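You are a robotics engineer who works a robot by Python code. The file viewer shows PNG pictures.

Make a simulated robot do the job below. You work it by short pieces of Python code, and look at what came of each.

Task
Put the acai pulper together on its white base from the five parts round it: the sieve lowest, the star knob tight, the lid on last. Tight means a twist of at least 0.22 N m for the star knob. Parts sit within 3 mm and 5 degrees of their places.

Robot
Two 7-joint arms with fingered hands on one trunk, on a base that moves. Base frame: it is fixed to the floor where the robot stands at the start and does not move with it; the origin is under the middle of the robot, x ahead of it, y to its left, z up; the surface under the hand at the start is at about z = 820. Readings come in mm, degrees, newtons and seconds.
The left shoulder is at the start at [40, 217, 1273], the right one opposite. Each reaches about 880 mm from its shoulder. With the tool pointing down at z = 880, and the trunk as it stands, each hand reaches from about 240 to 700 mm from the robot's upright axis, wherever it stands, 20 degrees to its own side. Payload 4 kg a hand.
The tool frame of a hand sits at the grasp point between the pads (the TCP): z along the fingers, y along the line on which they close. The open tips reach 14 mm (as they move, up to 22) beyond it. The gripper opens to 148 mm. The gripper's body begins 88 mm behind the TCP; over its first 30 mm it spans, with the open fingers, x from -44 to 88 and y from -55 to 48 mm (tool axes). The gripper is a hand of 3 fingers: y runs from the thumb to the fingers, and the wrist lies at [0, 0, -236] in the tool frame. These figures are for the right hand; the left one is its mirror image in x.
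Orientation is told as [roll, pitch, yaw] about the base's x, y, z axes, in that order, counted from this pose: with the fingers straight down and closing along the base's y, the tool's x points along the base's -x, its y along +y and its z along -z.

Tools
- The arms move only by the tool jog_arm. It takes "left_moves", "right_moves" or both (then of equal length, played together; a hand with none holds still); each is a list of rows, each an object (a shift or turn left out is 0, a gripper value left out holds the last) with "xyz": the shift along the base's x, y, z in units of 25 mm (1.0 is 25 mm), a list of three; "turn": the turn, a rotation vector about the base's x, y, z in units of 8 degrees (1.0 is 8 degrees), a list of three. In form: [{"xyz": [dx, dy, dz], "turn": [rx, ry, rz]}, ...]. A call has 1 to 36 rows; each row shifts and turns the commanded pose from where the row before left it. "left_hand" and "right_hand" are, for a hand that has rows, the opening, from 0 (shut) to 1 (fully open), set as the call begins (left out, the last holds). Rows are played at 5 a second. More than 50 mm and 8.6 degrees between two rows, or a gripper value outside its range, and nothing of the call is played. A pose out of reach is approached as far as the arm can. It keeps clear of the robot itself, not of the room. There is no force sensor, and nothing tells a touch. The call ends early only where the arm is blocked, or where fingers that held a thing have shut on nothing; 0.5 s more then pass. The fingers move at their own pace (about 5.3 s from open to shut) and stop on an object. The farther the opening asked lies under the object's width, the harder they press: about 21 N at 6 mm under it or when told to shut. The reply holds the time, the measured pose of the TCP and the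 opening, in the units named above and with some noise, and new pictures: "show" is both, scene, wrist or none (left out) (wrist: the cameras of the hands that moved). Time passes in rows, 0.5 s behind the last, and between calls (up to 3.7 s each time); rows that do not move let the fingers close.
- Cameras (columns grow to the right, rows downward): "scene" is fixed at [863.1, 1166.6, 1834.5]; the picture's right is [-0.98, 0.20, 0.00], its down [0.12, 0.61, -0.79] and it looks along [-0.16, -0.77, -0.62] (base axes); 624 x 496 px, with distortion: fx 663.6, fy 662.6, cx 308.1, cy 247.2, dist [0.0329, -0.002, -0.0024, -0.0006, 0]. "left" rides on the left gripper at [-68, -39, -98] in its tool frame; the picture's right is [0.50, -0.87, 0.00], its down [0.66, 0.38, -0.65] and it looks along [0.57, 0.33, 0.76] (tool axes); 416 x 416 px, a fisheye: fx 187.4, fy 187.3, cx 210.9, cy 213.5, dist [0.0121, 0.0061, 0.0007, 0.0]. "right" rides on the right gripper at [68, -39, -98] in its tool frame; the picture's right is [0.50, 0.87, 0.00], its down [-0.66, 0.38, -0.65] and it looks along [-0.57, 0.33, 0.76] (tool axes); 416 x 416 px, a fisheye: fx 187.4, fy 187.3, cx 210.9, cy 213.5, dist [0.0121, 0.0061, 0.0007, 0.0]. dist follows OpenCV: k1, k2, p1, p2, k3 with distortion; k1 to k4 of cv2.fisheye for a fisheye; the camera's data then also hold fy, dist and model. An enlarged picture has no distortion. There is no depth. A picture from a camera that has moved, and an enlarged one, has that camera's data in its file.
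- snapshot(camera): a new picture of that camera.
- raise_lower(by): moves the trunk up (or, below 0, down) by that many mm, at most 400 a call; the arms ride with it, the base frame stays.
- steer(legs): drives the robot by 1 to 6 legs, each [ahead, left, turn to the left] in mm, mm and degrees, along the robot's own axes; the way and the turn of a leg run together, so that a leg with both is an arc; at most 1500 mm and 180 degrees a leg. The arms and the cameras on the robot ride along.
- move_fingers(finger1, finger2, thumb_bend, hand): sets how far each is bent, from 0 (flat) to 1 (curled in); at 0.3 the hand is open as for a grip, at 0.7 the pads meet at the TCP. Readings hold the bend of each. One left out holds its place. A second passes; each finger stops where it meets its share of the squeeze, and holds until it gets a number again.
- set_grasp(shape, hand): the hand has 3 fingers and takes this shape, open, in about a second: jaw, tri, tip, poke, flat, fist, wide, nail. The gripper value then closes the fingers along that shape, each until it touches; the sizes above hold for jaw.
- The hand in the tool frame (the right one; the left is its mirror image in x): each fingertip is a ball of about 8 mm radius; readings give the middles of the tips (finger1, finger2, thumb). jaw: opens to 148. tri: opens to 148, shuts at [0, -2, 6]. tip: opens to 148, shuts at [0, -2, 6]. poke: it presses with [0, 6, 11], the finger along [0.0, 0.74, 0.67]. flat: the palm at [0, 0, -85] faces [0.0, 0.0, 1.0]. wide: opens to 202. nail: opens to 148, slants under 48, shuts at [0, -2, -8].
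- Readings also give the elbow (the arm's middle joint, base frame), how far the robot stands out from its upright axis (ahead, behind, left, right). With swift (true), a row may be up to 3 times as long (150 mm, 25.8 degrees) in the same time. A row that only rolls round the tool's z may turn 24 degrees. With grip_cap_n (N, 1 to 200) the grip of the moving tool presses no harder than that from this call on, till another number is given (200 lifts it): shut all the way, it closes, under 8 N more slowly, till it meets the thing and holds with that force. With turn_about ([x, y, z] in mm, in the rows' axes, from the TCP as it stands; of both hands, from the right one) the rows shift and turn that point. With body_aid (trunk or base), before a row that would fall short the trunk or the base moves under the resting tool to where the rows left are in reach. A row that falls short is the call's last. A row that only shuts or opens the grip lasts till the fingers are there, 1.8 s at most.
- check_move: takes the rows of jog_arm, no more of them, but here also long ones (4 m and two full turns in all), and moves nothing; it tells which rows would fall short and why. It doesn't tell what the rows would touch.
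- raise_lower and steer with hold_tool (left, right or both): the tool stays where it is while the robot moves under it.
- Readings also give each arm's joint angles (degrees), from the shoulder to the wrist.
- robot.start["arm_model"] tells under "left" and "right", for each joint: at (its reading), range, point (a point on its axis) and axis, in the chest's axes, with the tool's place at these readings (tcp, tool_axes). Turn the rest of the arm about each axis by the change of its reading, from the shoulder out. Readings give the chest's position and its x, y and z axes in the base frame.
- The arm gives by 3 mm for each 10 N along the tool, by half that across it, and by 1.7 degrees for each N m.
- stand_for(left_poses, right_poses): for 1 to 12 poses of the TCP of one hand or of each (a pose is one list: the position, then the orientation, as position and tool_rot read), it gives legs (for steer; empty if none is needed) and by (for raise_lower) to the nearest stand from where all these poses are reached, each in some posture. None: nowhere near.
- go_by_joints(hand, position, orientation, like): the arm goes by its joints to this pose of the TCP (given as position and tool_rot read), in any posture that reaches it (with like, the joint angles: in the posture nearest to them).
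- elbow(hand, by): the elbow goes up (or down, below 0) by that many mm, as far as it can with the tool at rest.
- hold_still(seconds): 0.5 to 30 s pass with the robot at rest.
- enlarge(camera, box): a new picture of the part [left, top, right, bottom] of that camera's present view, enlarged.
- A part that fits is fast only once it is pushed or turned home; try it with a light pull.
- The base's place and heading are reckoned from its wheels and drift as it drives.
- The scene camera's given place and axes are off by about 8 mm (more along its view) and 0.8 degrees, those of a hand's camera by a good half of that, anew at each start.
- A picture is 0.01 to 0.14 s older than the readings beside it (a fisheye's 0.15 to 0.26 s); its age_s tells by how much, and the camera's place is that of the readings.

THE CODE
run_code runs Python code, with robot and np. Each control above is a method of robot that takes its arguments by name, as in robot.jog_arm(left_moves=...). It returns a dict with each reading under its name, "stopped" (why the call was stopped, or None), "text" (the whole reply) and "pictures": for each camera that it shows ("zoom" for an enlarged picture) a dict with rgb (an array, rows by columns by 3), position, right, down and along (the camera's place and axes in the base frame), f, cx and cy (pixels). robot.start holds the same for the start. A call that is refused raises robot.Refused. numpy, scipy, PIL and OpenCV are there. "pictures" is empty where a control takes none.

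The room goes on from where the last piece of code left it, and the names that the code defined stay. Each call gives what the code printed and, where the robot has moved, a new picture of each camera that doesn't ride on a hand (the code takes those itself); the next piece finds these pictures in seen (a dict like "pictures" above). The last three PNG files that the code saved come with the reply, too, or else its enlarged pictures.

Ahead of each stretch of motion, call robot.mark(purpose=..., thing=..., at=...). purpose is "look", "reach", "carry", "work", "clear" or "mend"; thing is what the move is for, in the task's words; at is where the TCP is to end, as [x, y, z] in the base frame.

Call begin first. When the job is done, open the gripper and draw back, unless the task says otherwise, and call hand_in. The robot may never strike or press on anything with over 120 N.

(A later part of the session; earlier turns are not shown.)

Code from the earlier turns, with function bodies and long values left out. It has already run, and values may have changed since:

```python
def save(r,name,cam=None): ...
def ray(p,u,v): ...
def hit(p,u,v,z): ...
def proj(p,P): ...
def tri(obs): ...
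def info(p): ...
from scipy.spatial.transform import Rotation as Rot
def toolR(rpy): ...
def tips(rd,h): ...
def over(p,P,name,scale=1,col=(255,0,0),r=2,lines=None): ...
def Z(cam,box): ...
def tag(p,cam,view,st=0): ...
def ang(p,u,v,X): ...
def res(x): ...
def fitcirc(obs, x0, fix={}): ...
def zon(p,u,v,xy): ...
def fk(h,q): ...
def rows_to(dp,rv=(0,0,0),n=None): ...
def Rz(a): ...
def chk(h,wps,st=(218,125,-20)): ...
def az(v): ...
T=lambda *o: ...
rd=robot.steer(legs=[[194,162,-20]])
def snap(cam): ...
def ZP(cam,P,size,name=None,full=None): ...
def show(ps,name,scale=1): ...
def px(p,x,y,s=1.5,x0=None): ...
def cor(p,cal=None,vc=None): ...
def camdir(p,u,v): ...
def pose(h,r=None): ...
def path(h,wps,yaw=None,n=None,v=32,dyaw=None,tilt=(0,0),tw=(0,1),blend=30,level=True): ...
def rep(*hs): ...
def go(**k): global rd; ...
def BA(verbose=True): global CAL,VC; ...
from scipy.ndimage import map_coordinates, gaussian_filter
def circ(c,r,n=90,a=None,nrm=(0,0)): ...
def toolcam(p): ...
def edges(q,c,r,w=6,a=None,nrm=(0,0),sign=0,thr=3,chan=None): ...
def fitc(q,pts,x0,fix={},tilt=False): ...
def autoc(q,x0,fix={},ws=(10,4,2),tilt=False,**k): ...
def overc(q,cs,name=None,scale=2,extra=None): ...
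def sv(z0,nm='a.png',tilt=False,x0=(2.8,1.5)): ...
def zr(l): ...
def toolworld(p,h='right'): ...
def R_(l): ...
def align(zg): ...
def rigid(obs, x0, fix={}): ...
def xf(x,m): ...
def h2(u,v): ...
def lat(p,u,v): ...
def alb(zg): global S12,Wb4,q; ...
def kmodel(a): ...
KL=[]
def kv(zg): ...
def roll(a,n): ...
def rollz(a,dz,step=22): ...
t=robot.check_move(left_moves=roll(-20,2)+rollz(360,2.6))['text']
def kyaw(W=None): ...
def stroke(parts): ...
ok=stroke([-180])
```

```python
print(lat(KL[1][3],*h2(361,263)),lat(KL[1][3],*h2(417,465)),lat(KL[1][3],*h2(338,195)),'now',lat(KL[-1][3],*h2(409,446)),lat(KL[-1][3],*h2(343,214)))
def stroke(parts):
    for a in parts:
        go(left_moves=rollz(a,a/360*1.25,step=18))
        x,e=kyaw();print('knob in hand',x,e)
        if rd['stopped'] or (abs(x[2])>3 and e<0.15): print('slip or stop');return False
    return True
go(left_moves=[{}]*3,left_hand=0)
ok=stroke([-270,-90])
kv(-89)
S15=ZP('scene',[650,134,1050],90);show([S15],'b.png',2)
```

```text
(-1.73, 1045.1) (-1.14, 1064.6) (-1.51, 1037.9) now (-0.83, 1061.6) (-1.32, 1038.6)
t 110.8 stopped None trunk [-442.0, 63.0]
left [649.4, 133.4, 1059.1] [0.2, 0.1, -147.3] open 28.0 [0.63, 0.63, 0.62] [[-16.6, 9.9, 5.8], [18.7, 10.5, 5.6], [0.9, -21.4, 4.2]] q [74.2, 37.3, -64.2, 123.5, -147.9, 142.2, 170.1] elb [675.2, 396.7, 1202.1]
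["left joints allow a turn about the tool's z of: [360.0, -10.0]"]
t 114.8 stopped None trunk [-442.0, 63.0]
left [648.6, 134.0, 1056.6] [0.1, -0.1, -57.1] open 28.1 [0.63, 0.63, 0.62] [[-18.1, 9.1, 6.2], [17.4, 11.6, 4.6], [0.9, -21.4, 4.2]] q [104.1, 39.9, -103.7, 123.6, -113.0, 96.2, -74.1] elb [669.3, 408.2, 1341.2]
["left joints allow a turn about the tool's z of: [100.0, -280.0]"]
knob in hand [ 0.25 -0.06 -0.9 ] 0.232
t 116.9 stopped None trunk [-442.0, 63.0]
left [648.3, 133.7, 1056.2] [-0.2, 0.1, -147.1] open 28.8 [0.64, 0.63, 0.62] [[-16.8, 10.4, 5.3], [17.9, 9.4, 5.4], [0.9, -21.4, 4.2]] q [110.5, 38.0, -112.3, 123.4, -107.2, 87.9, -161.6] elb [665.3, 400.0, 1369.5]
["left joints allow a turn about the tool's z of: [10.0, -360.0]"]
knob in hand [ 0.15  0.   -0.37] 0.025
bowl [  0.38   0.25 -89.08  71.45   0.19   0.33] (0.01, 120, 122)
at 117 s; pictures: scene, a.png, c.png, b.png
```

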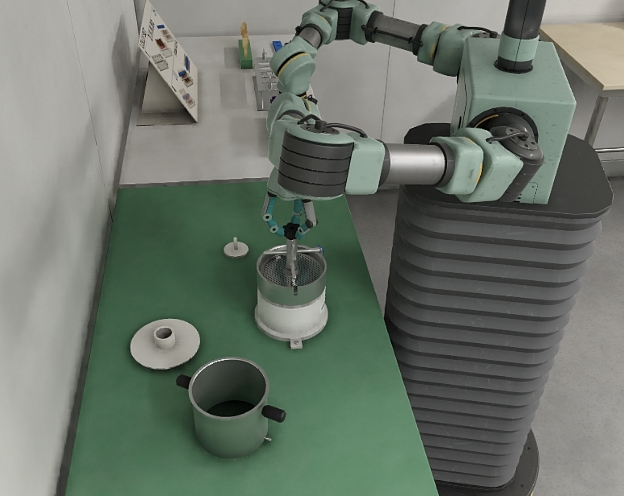

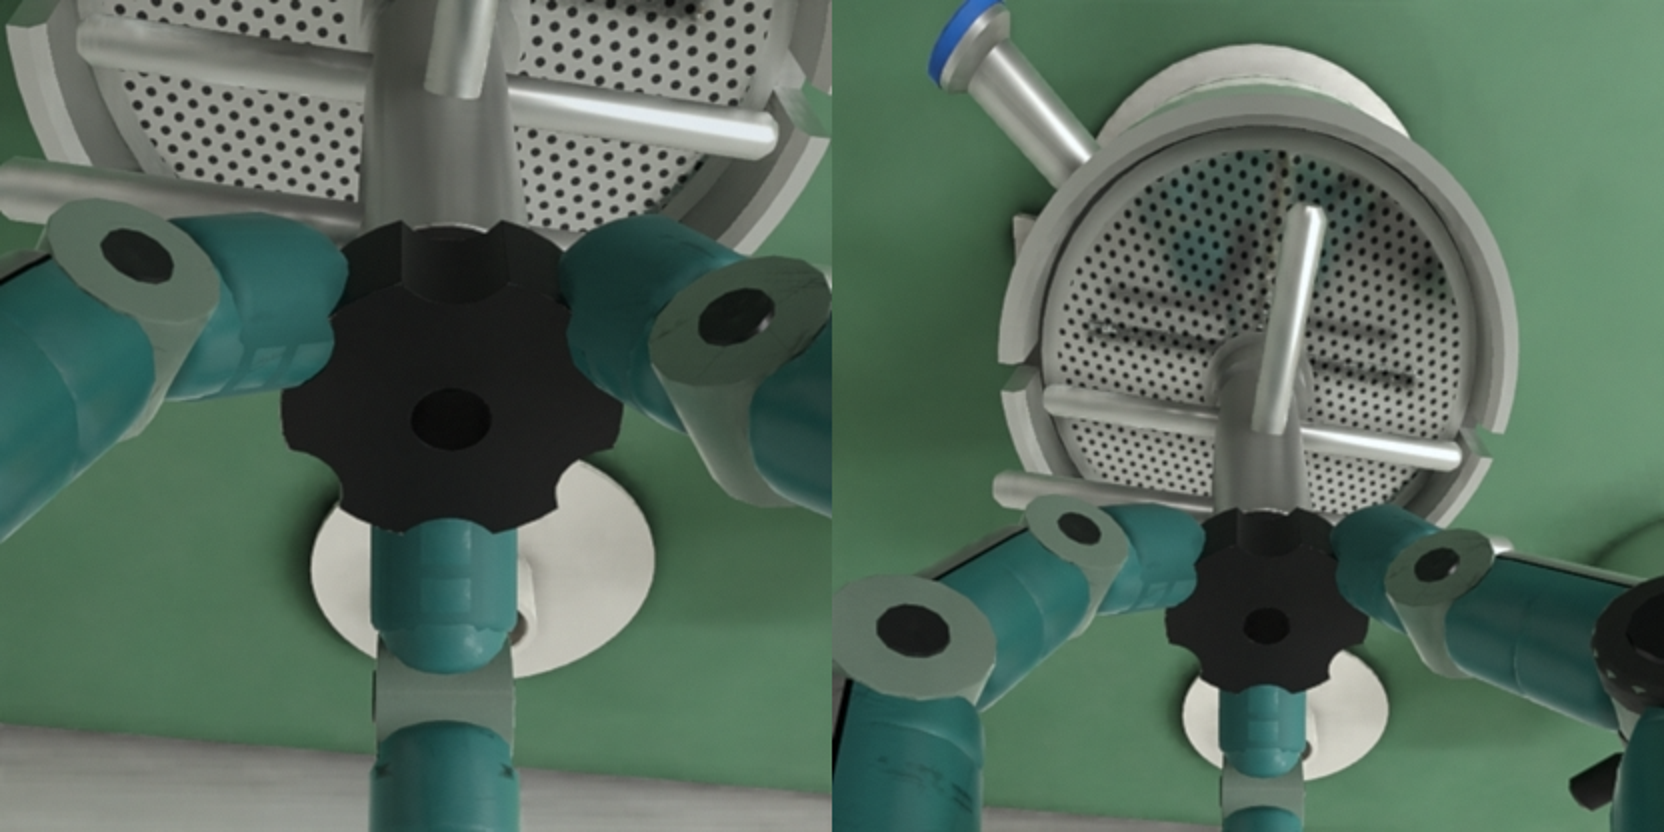

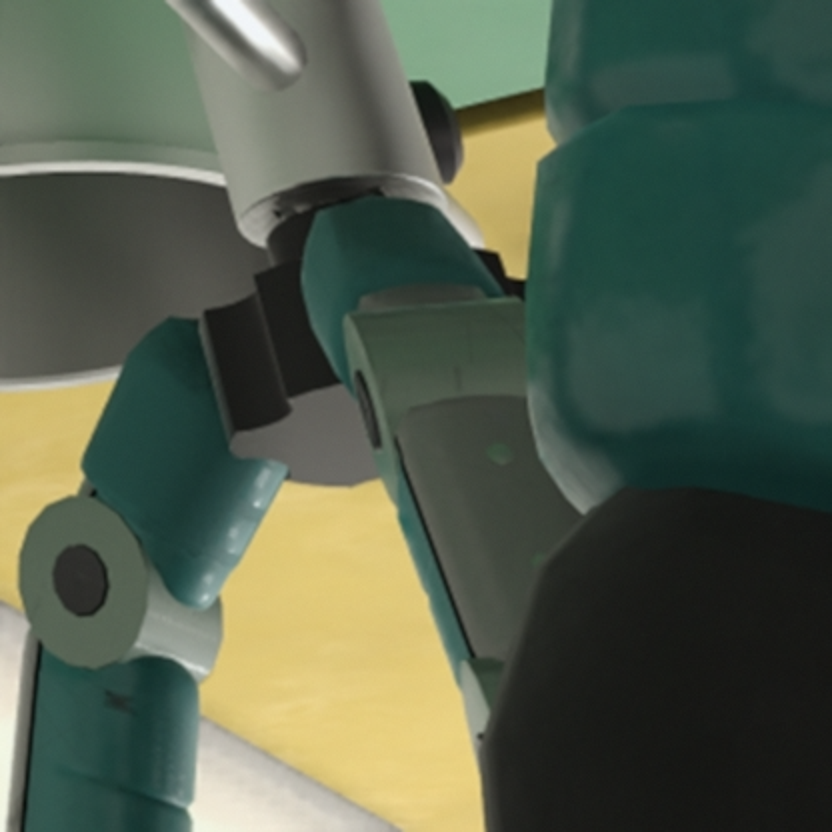

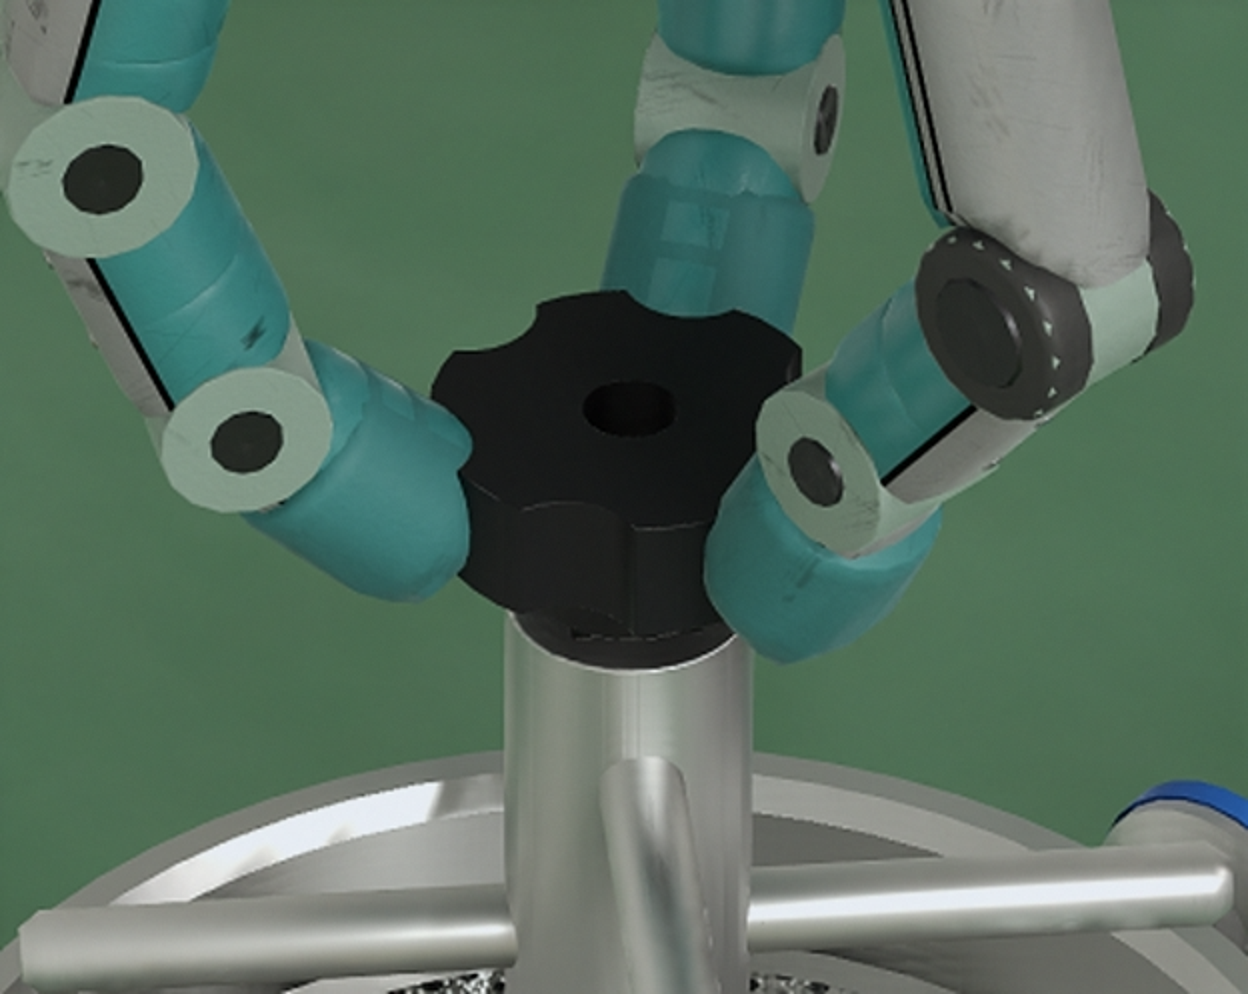

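```python
from scipy.optimize import minimize
def kyaw(W=None):
    W=W or tag(Z('left',[150,150,275,275]),'left','x',1);q=cor(toolcam(W))
    im=gaussian_filter(W['rgb'].astype(float),(0.7,0.7,0));g=im[...,1];k=np.median(g[228:245,195:255])
    dark=gaussian_filter((g<k+9).astype(float),0.7)
    A,Rr=np.meshgrid(np.r_[62:238:1.],np.arange(14.5,20.5,0.25))
    da=np.radians(A%60-30);m=((Rr<18.1)&(np.hypot(Rr*np.cos(da)-22,Rr*np.sin(da))>7.0)).ravel().astype(float)
    def score(x):
        P=np.stack([x[0]+Rr*np.cos(np.radians(A+x[2])),x[1]+Rr*np.sin(np.radians(A+x[2])),0*A+4.2],-1).reshape(-1,3)
        U=proj(q,P);v=map_coordinates(dark,[U[:,1],U[:,0]],order=1)
        return np.mean((v-m)**2)
    a0=min(np.arange(-30,30,2.),key=lambda a:score([0,0,a]))
    s=minimize(score,[0,0,a0],method='Powell');return s.x,round(s.fun,3)
for k in KL: print(kyaw(k[1]))
go(left_moves=[{}],left_hand=0.32)
go(left_moves=rollz(360,0))
go(left_moves=[{}]*3,left_hand=0)
ok=stroke([-150,-80,-50,-40,-40])
kv(-88)
S15=ZP('scene',[650,134,1050],90);show([S15],'b.png',2)
```

```text
(array([ 0.16, -0.04,  1.18]), np.float64(0.027))
(array([ 0.04, -0.19,  1.49]), np.float64(0.021))
(array([ 0.04, -0.3 ,  0.24]), np.float64(0.016))
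(array([-0.13, -0.21,  0.71]), np.float64(0.025))
(array([0.55, 0.1 , 1.35]), np.float64(0.026))
(array([ 0.13, -0.24, -1.82]), np.float64(0.116))
(array([0.57, 0.29, 0.37]), np.float64(0.028))
(array([ 0.21, -0.6 ,  0.14]), np.float64(0.028))
(array([0.21, 0.02, 0.5 ]), np.float64(0.026))
t 118.2 stopped None trunk [-442.0, 63.0]
left [648.0, 133.8, 1057.9] [-0.3, 0.1, -147.0] open 48.0 [0.57, 0.57, 0.57] [[-27.0, 16.6, 6.3], [27.8, 16.3, 5.3], [-0.1, -30.7, 6.3]] q [110.6, 37.9, -112.3, 123.3, -107.1, 88.0, -161.7] elb [667.9, 403.6, 1370.6]
["left joints allow a turn about the tool's z of: [10.0, -360.0]"]
t 122.6 stopped None trunk [-442.0, 63.0]
left [647.7, 132.2, 1058.5] [0.1, 0.0, -147.1] open 48.0 [0.57, 0.57, 0.57] [[-28.0, 16.0, 5.6], [27.8, 16.3, 5.3], [0.7, -32.4, 5.9]] q [75.0, 37.5, -65.5, 123.3, -146.3, 140.2, 171.8] elb [673.7, 397.0, 1207.8]
["left joints allow a turn about the tool's z of: [360.0, -10.0]"]
t 124.8 stopped None trunk [-442.0, 63.0]
left [648.5, 131.9, 1057.5] [0.1, -0.1, -147.3] open 27.8 [0.64, 0.63, 0.62] [[-17.0, 9.7, 5.4], [19.1, 9.8, 5.2], [0.4, -22.1, 6.3]] q [74.9, 37.5, -65.6, 123.3, -146.3, 140.2, 171.7] elb [674.8, 396.5, 1206.9]
["left joints allow a turn about the tool's z of: [360.0, -10.0]"]
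t 127.3 stopped None trunk [-442.0, 63.0]
left [649.7, 133.1, 1056.0] [-0.1, -0.1, 62.9] open 27.4 [0.64, 0.63, 0.62] [[-17.0, 9.7, 5.4], [17.7, 9.8, 5.2], [0.1, -21.4, 5.0]] q [92.9, 40.7, -89.2, 123.5, -123.2, 111.2, 39.8] elb [677.0, 414.4, 1284.8]
["left joints allow a turn about the tool's z of: [220.0, -160.0]"]
knob in hand [-0.09 -0.33 -0.68] 0.147
t 129.1 stopped None trunk [-442.0, 63.0]
left [650.2, 132.8, 1056.0] [-0.1, 0.0, -17.1] open 27.5 [0.64, 0.63, 0.62] [[-18.7, 9.3, 6.5], [18.0, 10.7, 4.6], [-0.3, -20.4, 6.8]] q [100.9, 40.3, -99.5, 123.4, -115.7, 100.5, -35.8] elb [670.2, 411.1, 1323.3]
["left joints allow a turn about the tool's z of: [140.0, -240.0]"]
knob in hand [-0.2   0.26  0.74] 0.196
t 130.6 stopped None trunk [-442.0, 63.0]
left [649.7, 133.7, 1056.1] [-0.1, 0.1, -67.1] open 27.5 [0.64, 0.63, 0.62] [[-18.7, 9.3, 6.5], [18.0, 10.7, 4.6], [-0.3, -20.4, 6.8]] q [105.0, 39.5, -104.9, 123.3, -112.0, 95.1, -83.9] elb [669.7, 407.2, 1345.3]
["left joints allow a turn about the tool's z of: [90.0, -290.0]"]
knob in hand [-0.3  -0.15 -0.78] 0.194
t 132.0 stopped None trunk [-442.0, 63.0]
left [649.4, 133.5, 1056.0] [-0.1, 0.1, -107.0] open 27.8 [0.64, 0.63, 0.62] [[-17.4, 10.6, 4.5], [18.0, 10.7, 4.6], [0.2, -22.0, 4.9]] q [107.9, 38.8, -108.8, 123.3, -109.4, 91.3, -122.6] elb [669.3, 404.4, 1355.5]
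["left joints allow a turn about the tool's z of: [50.0, -330.0]"]
knob in hand [ 0.09 -0.1  -0.12] 0.117
t 133.4 stopped None trunk [-442.0, 63.0]
left [649.3, 133.4, 1055.8] [-0.2, 0.1, -146.8] open 27.9 [0.64, 0.63, 0.62] [[-17.4, 10.6, 4.5], [18.6, 10.2, 5.4], [0.2, -22.0, 4.9]] q [110.5, 38.0, -112.3, 123.4, -107.3, 87.8, -161.4] elb [665.8, 403.1, 1370.3]
["left joints allow a turn about the tool's z of: [10.0, -360.0]"]
knob in hand [ 0.17 -0.27  0.27] 0.028
bowl [  0.01   0.17 -87.65  71.45  -0.09   0.34] (0.0, 120, 122)
at 133 s; pictures: scene, a.png, c.png, b.png
```

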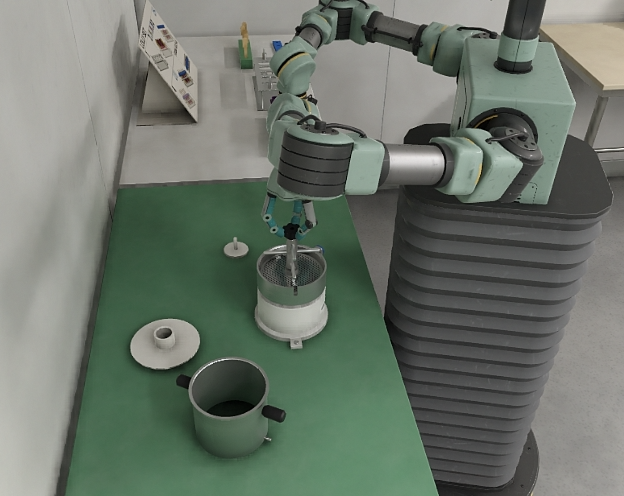

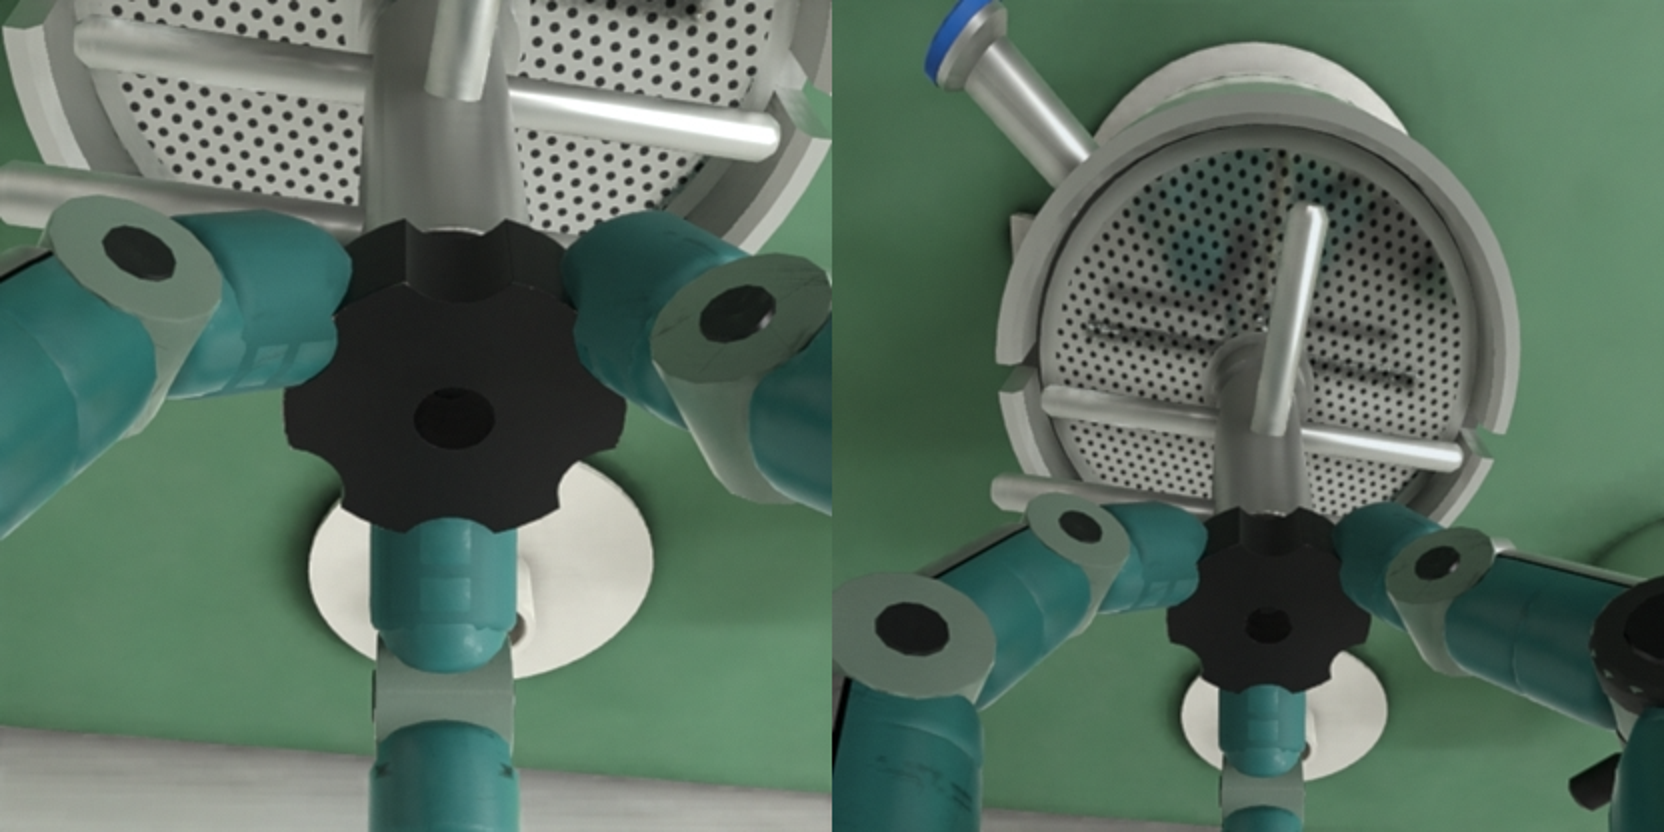

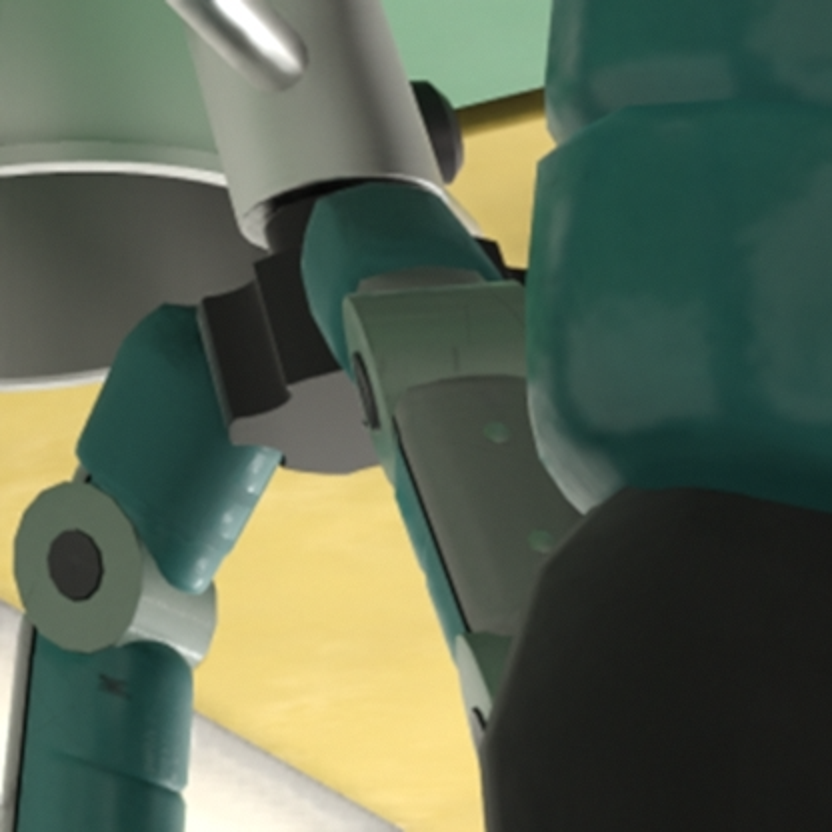

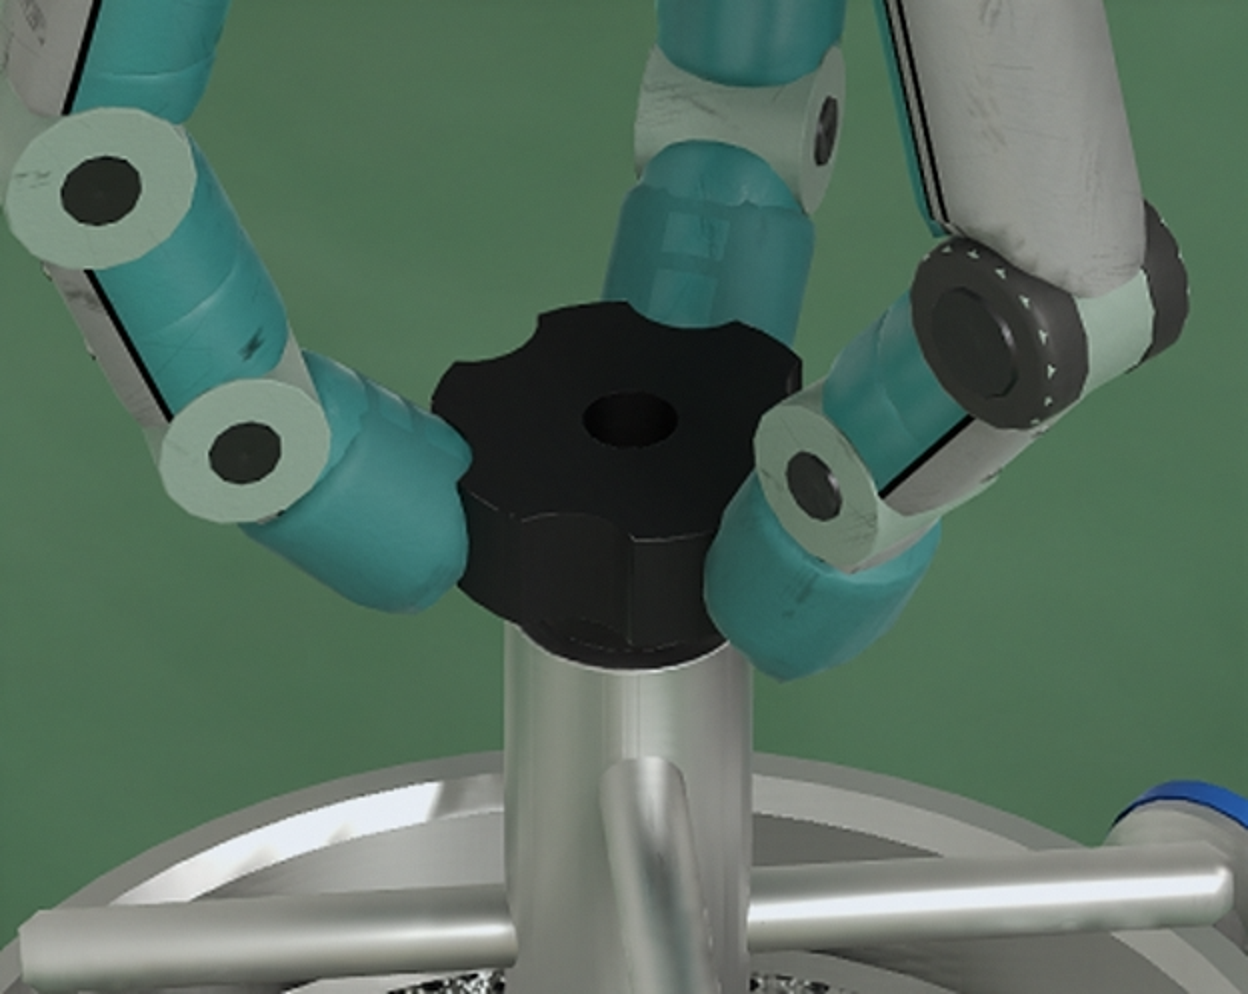

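```python
go(left_moves=[{}],left_hand=0.32)
go(left_moves=rollz(300,0))
go(left_moves=[{}]*3,left_hand=0)
x0k,e=kyaw();print(x0k,e)
cy=-147.1+300;TL=[]
def step(a):
    global cy
    go(left_moves=rows_to([0,0,a/360*1.25],[0,0,a],n=int(np.ceil(abs(a)/8)))+[{}]);cy+=a
    W=tag(Z('left',[150,150,275,275]),'left','x',1);x,e=kyaw(W);lag=(rd['left_tool_rot'][2]-cy+180)%360-180
    print('   cmd',round(cy,1),'lag',round(lag,2),'knob in hand',x,e);TL.append(W);return x,lag
for i in range(9):
    x,lag=step(-32)
    if rd['stopped'] or x[2]>2.5 or lag>0.55: break
kv(-87.5)
```

```text
t 135.4 stopped None trunk [-442.0, 63.0]
left [647.8, 131.9, 1057.1] [-0.2, 0.1, -147.1] open 48.1 [0.57, 0.57, 0.57] [[-26.3, 16.1, 4.9], [27.2, 15.9, 7.1], [0.0, -32.4, 6.5]] q [110.5, 38.0, -112.3, 123.4, -107.2, 87.8, -161.7] elb [665.5, 404.9, 1369.1]
["left joints allow a turn about the tool's z of: [10.0, -360.0]"]
t 138.9 stopped None trunk [-442.0, 63.0]
left [649.0, 133.4, 1055.9] [0.1, 0.0, 153.1] open 48.2 [0.57, 0.57, 0.57] [[-26.3, 16.1, 4.9], [27.2, 15.9, 7.1], [0.0, -32.4, 6.5]] q [82.0, 39.7, -75.0, 123.4, -135.1, 126.8, 121.0] elb [676.7, 407.2, 1236.5]
["left joints allow a turn about the tool's z of: [310.0, -70.0]"]
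t 141.4 stopped None trunk [-442.0, 63.0]
left [649.4, 133.8, 1056.1] [0.1, 0.0, 153.0] open 28.7 [0.63, 0.63, 0.62] [[-17.5, 10.2, 4.7], [18.4, 10.5, 4.3], [0.0, -21.5, 5.3]] q [82.0, 39.7, -75.0, 123.4, -135.1, 126.8, 120.9] elb [675.9, 406.0, 1236.8]
["left joints allow a turn about the tool's z of: [310.0, -70.0]"]
[ 0.59  0.19 -0.06] 0.02
t 142.7 stopped None trunk [-442.0, 63.0]
left [649.3, 133.9, 1055.8] [0.1, 0.1, 121.0] open 28.6 [0.64, 0.64, 0.62] [[-17.5, 10.2, 4.7], [17.6, 9.6, 5.1], [0.0, -21.5, 5.3]] q [85.9, 40.4, -80.2, 123.5, -130.1, 120.5, 92.9] elb [674.9, 410.7, 1252.9]
["left joints allow a turn about the tool's z of: [280.0, -100.0]"]
   cmd 120.9 lag 0.1 knob in hand [ 0.14  0.18 -0.08] 0.018
t 144.0 stopped None trunk [-442.0, 63.0]
left [649.3, 133.8, 1055.7] [0.1, 0.3, 88.7] open 28.6 [0.64, 0.64, 0.62] [[-17.5, 10.2, 4.7], [17.6, 9.6, 5.1], [0.0, -21.5, 5.3]] q [89.7, 40.8, -85.2, 123.4, -125.9, 114.9, 63.5] elb [675.2, 411.0, 1274.9]
["left joints allow a turn about the tool's z of: [240.0, -140.0]"]
   cmd 88.9 lag -0.2 knob in hand [ 0.29  0.2  -0.47] 0.016
t 145.3 stopped None trunk [-442.0, 63.0]
left [649.3, 133.8, 1055.6] [0.0, 0.3, 57.0] open 28.6 [0.64, 0.64, 0.62] [[-17.5, 10.2, 4.7], [17.6, 9.6, 5.1], [0.0, -21.5, 5.3]] q [93.3, 40.9, -89.8, 123.4, -122.3, 109.9, 34.1] elb [673.0, 412.2, 1289.7]
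["left joints allow a turn about the tool's z of: [210.0, -170.0]"]
   cmd 56.9 lag 0.1 knob in hand [0.18 0.71 1.55] 0.124
t 146.7 stopped None trunk [-442.0, 63.0]
left [650.9, 134.0, 1055.4] [-0.1, 0.3, 25.5] open 28.5 [0.64, 0.63, 0.62] [[-16.3, 12.1, 4.7], [18.9, 9.1, 4.5], [0.0, -20.2, 4.8]] q [96.6, 40.9, -94.1, 123.4, -119.4, 105.6, 4.5] elb [678.5, 412.0, 1304.3]
["left joints allow a turn about the tool's z of: [180.0, -200.0]"]
   cmd 24.9 lag 0.6 knob in hand [-0.88  0.24  3.11] 0.131
bowl [ -0.97   0.1  -87.08  71.45   0.17   0.1 ] (0.0, 127, 128)
at 147 s; pictures: scene, a.png, c.png
```

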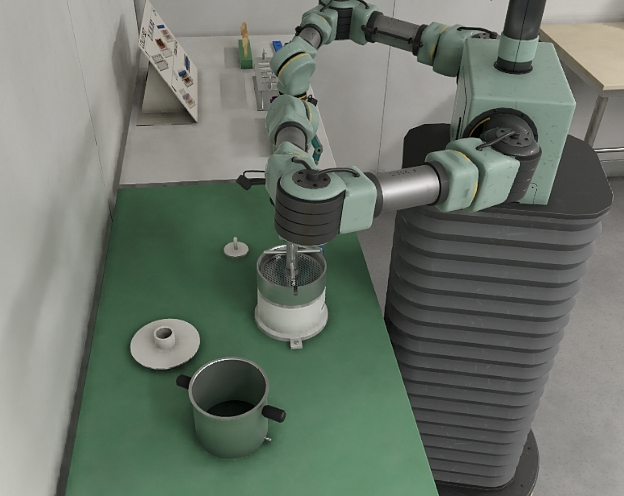

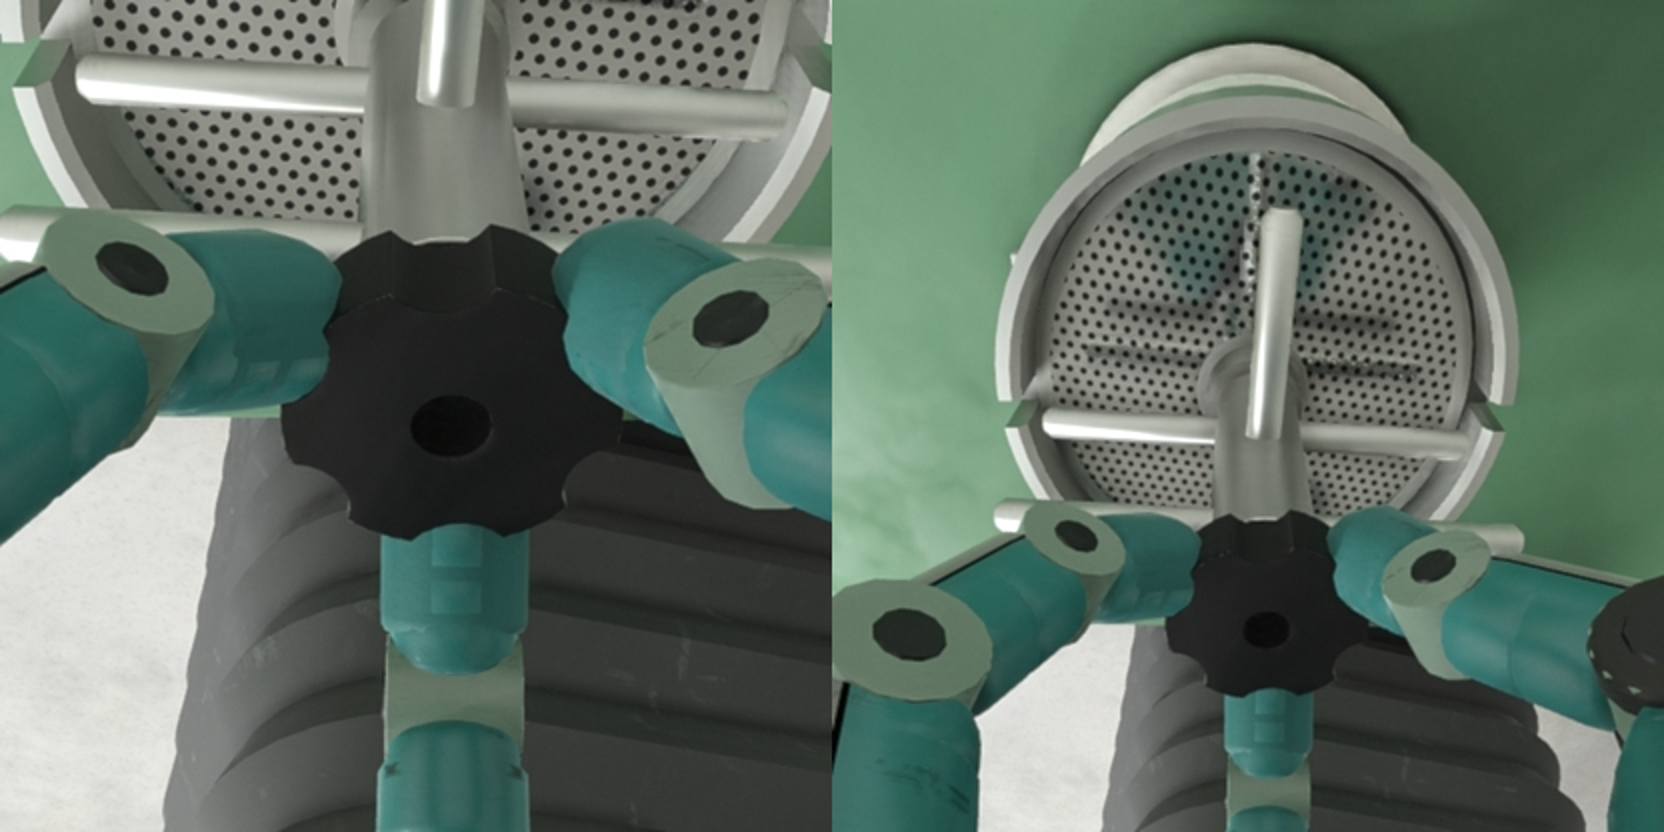

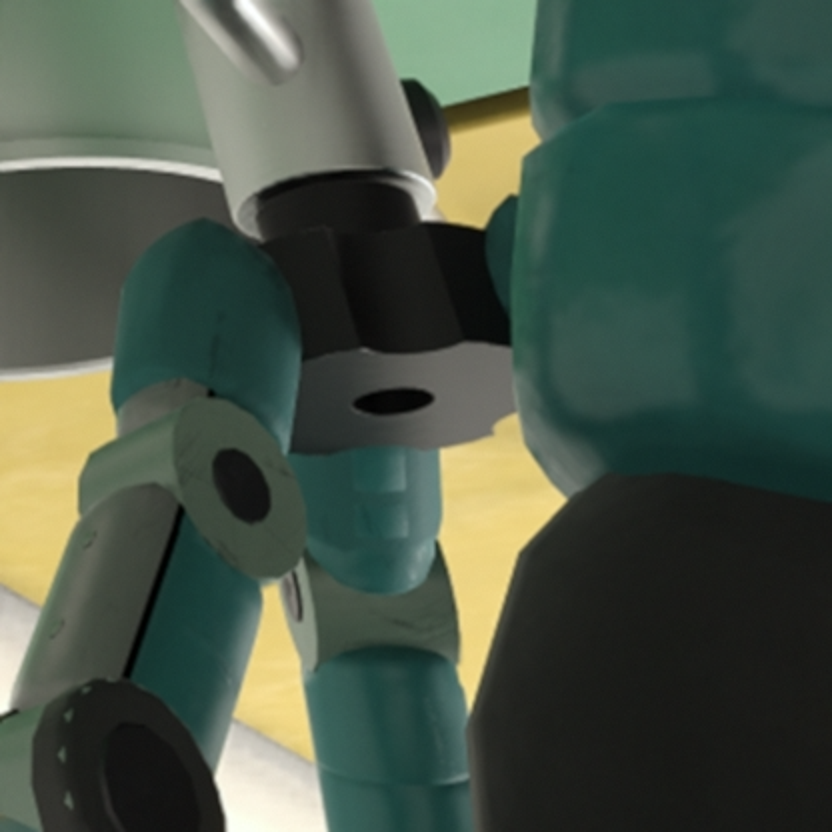

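```python
def polar(k,z,r0,r1,da=0.1):
    rdk,W3,W4,Rk,bb=k;q=cor(toolcam(W4));Mw=Rot.from_euler('xyz',rdk['left_tool_rot'],degrees=True)
    A,Rr=np.meshgrid(np.arange(0,360,da),np.arange(r0,r1,0.5))
    P=np.stack([Rr*np.cos(np.radians(A)),Rr*np.sin(np.radians(A)),0*A+z],-1).reshape(-1,3)
    P=Mw.inv().apply(Rot.from_rotvec(np.radians([bb[4],bb[5],0])).apply(P)+bb[:3])
    U=proj(q,P);return map_coordinates(W4['rgb'].astype(float).mean(2),[U[:,1],U[:,0]],order=1).reshape(A.shape)
def hp(a): return np.clip(gaussian_filter(a,(1,5),mode='wrap')-gaussian_filter(a,(4,30),mode='wrap'),-25,25)
ref=hp(polar(KL[2],-18.5,30,56))
for i,k in enumerate(KL):
    a=hp(polar(k,-18.5,30,56));c=[(np.roll(a,s,1)*ref).sum() for s in range(-25,26)];s=(np.argmax(c)-25)/10
    print(i,k[0]['time'],'reading',k[0]['left_tool_rot'][2],'camera yaw',round(k[0]['left_tool_rot'][2]+s,2))
k=KL[-1];q4=toolworld(k[2],'left');zb=k[4][2]
n=[hit(q4,*h2(u-832,v),zb) for u,v in[(998,401),(1004,429),(1513,405),(1504,434)]];print('notch',az(n[2]+n[3]-n[0]-n[1]))
print('arm',az(hit(q4,*h2(1468-832,446),zb+11.3)-hit(q4,*h2(1043-832,422),zb+11.3)))
S15=ZP('scene',[650,134,1010],130);show([S15],'b.png',2)
```

```text
0 80.4 reading -147.3 camera yaw -148.3
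1 82.5 reading 149.1 camera yaw 148.5
2 84.6 reading 88.7 camera yaw 88.7
3 88.1 reading -127.2 camera yaw -127.2
4 94.4 reading -147.0 camera yaw -149.0
5 100.1 reading 33.0 camera yaw 31.7
6 103.0 reading -147.1 camera yaw -147.3
7 109.3 reading -147.1 camera yaw -148.1
8 116.9 reading -147.1 camera yaw -147.8
9 133.4 reading -146.8 camera yaw -147.7
10 146.7 reading 25.5 camera yaw 24.2
notch -95.01001162574795
arm -97.90907138982615
at 147 s; pictures: b.png
```

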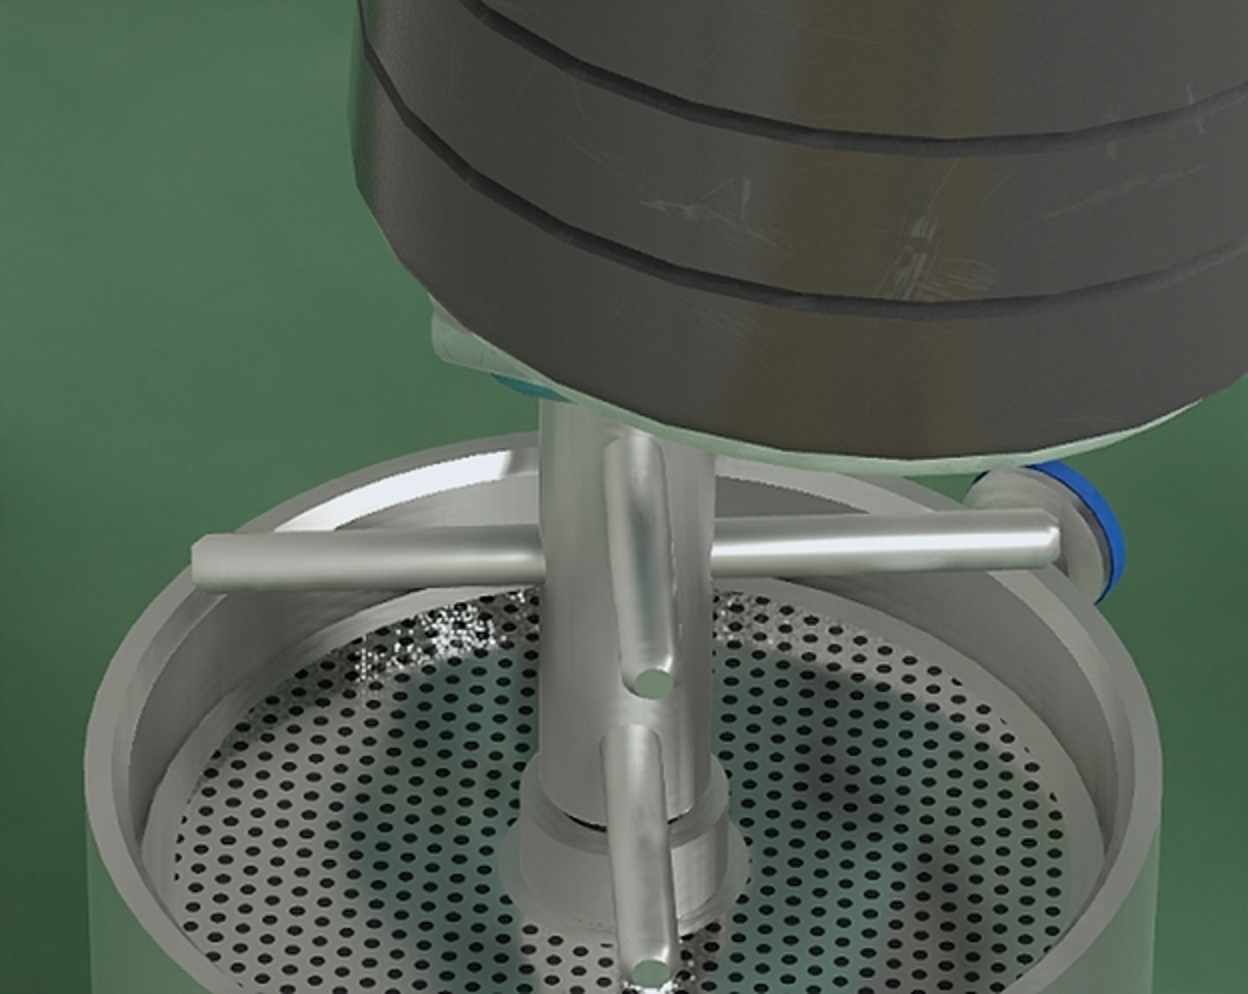

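```python
k=KL[5];rdn=rd;rd=k[0];q4=toolworld(k[2],'left');rd=rdn;zb=k[4][2]
n=[hit(q4,*h2(u-832,v),zb) for u,v in[(1001,358),(1005,387),(1502,427),(1491,453)]];print('notch free',az(n[2]+n[3]-n[0]-n[1]))
step(-8)
kv(-87.2)
S15=ZP('scene',[650,134,1010],130);show([S15],'b.png',2)
```

```text
notch free -94.92905281396547
t 147.4 stopped None trunk [-442.0, 63.0]
left [651.0, 133.9, 1055.4] [-0.3, 0.2, 17.7] open 28.5 [0.64, 0.63, 0.62] [[-16.3, 12.1, 4.7], [18.9, 9.1, 4.5], [0.0, -20.2, 4.8]] q [97.3, 40.9, -95.1, 123.4, -118.6, 104.5, -2.9] elb [673.3, 414.2, 1310.4]
["left joints allow a turn about the tool's z of: [170.0, -210.0]"]
   cmd 16.9 lag 0.8 knob in hand [-1.07  0.16  2.98] 0.129
bowl [ -0.66   0.04 -87.01  71.45   0.01  -0.22] (0.0, 126, 131)
at 147 s; pictures: scene, a.png, c.png, b.png
```

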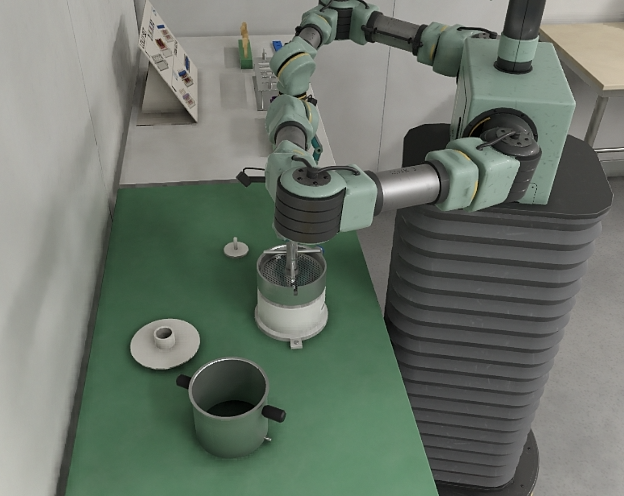

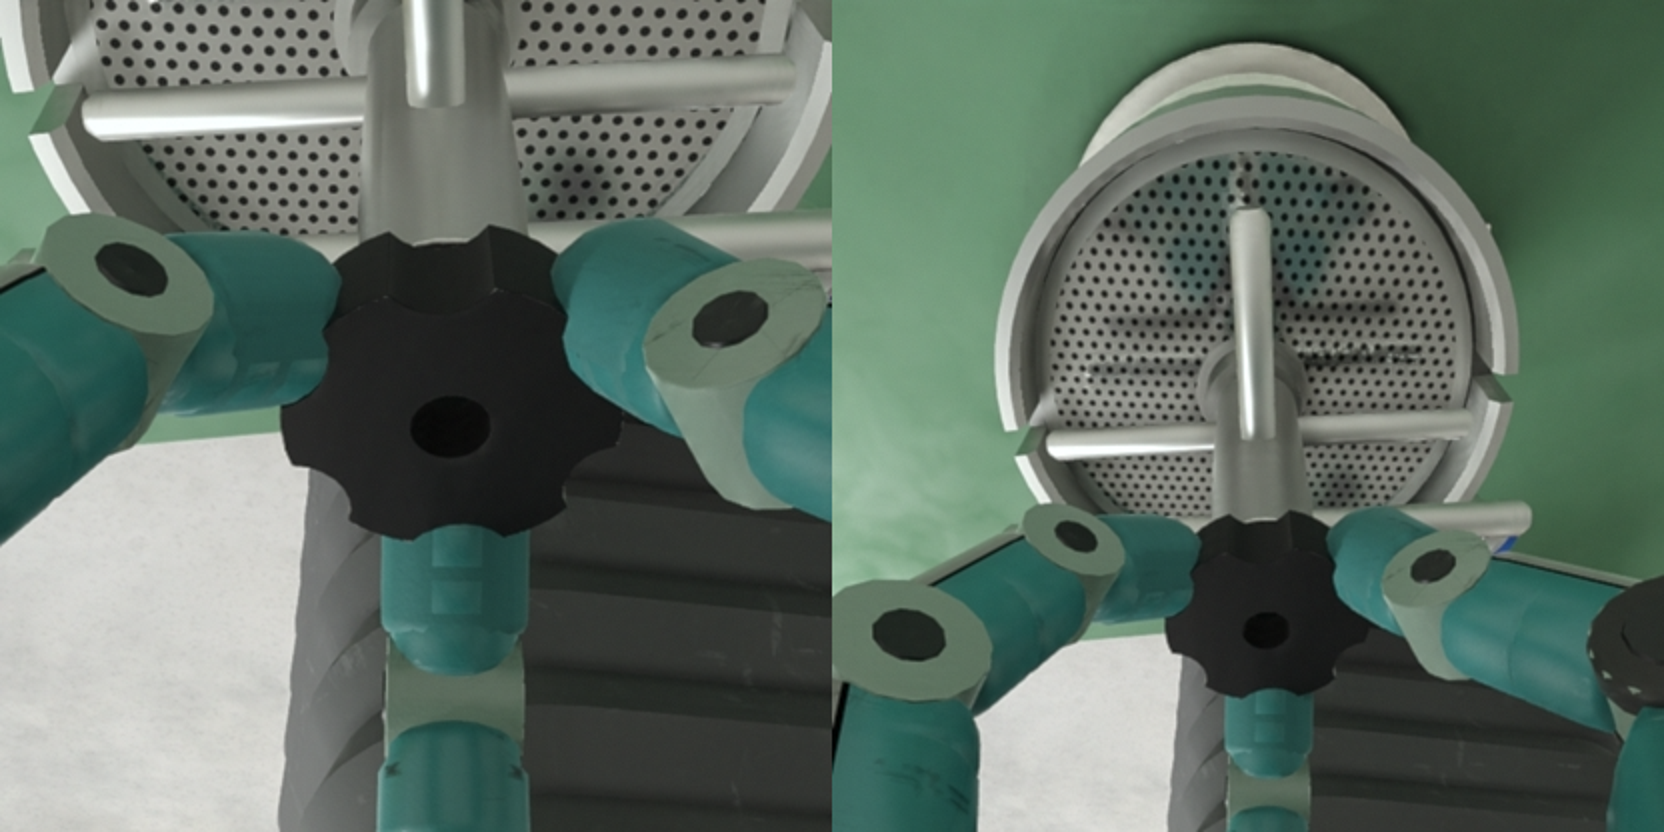

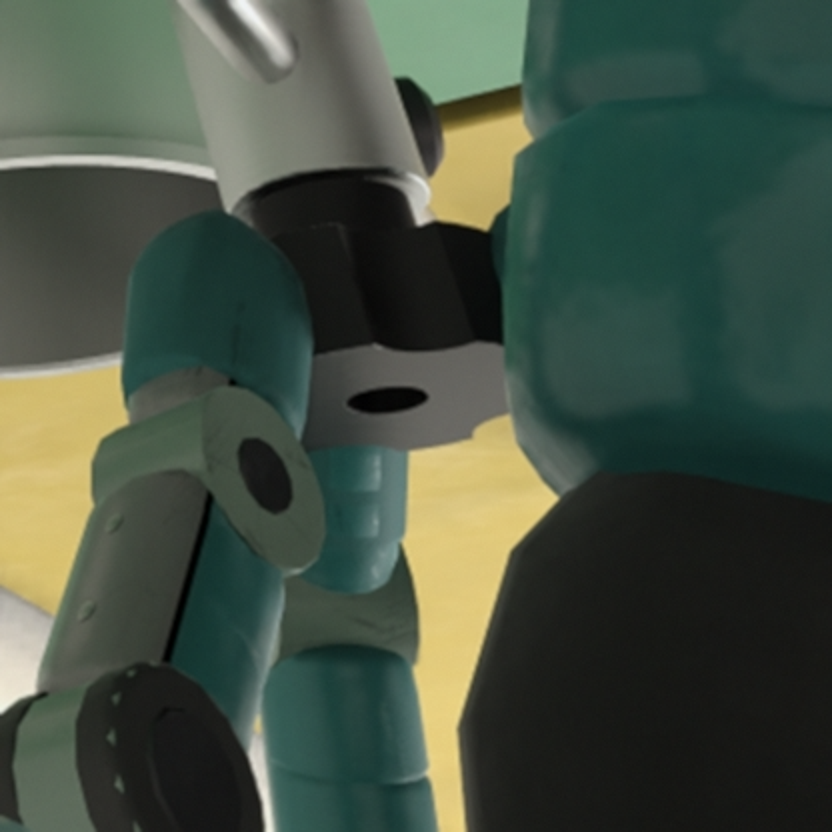

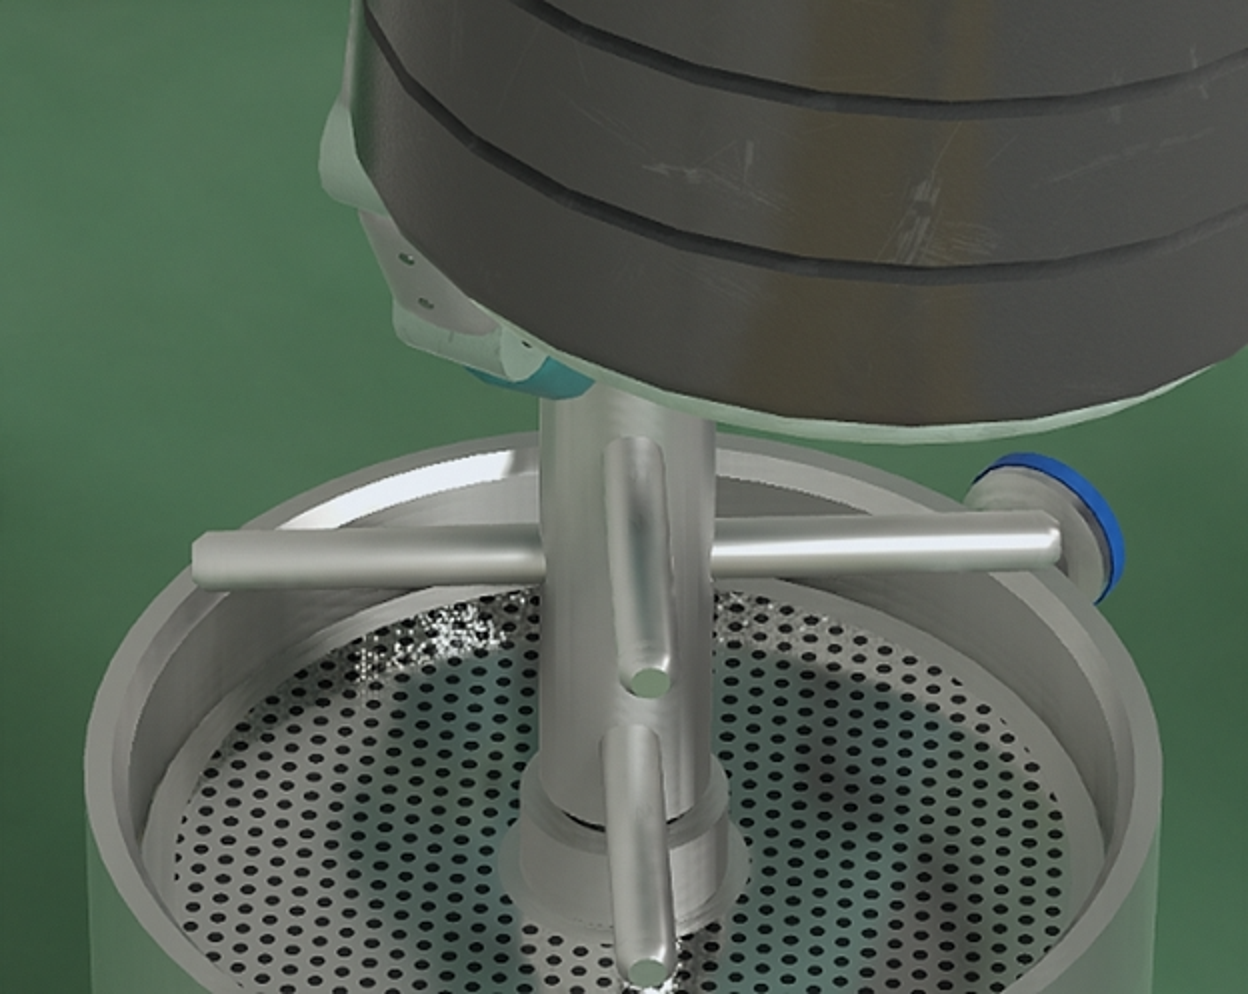

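```python
step(-8)
kv(-87.2)
S15=ZP('scene',[650,134,1010],130);show([S15],'b.png',2)
```

```text
t 148.3 stopped None trunk [-442.0, 63.0]
left [651.0, 133.7, 1055.5] [-0.1, 0.3, 10.1] open 28.5 [0.64, 0.63, 0.62] [[-16.3, 12.1, 4.7], [18.9, 9.1, 4.5], [0.0, -20.2, 4.8]] q [98.1, 40.8, -96.0, 123.3, -117.8, 103.6, -10.3] elb [671.2, 414.5, 1310.4]
["left joints allow a turn about the tool's z of: [160.0, -220.0]"]
   cmd 8.9 lag 1.2 knob in hand [-0.96 -0.09  2.13] 0.171
bowl [ -0.72   0.43 -87.16  71.45   0.19  -0.1 ] (0.0, 118, 123)
at 148 s; pictures: scene, a.png, c.png, b.png
```

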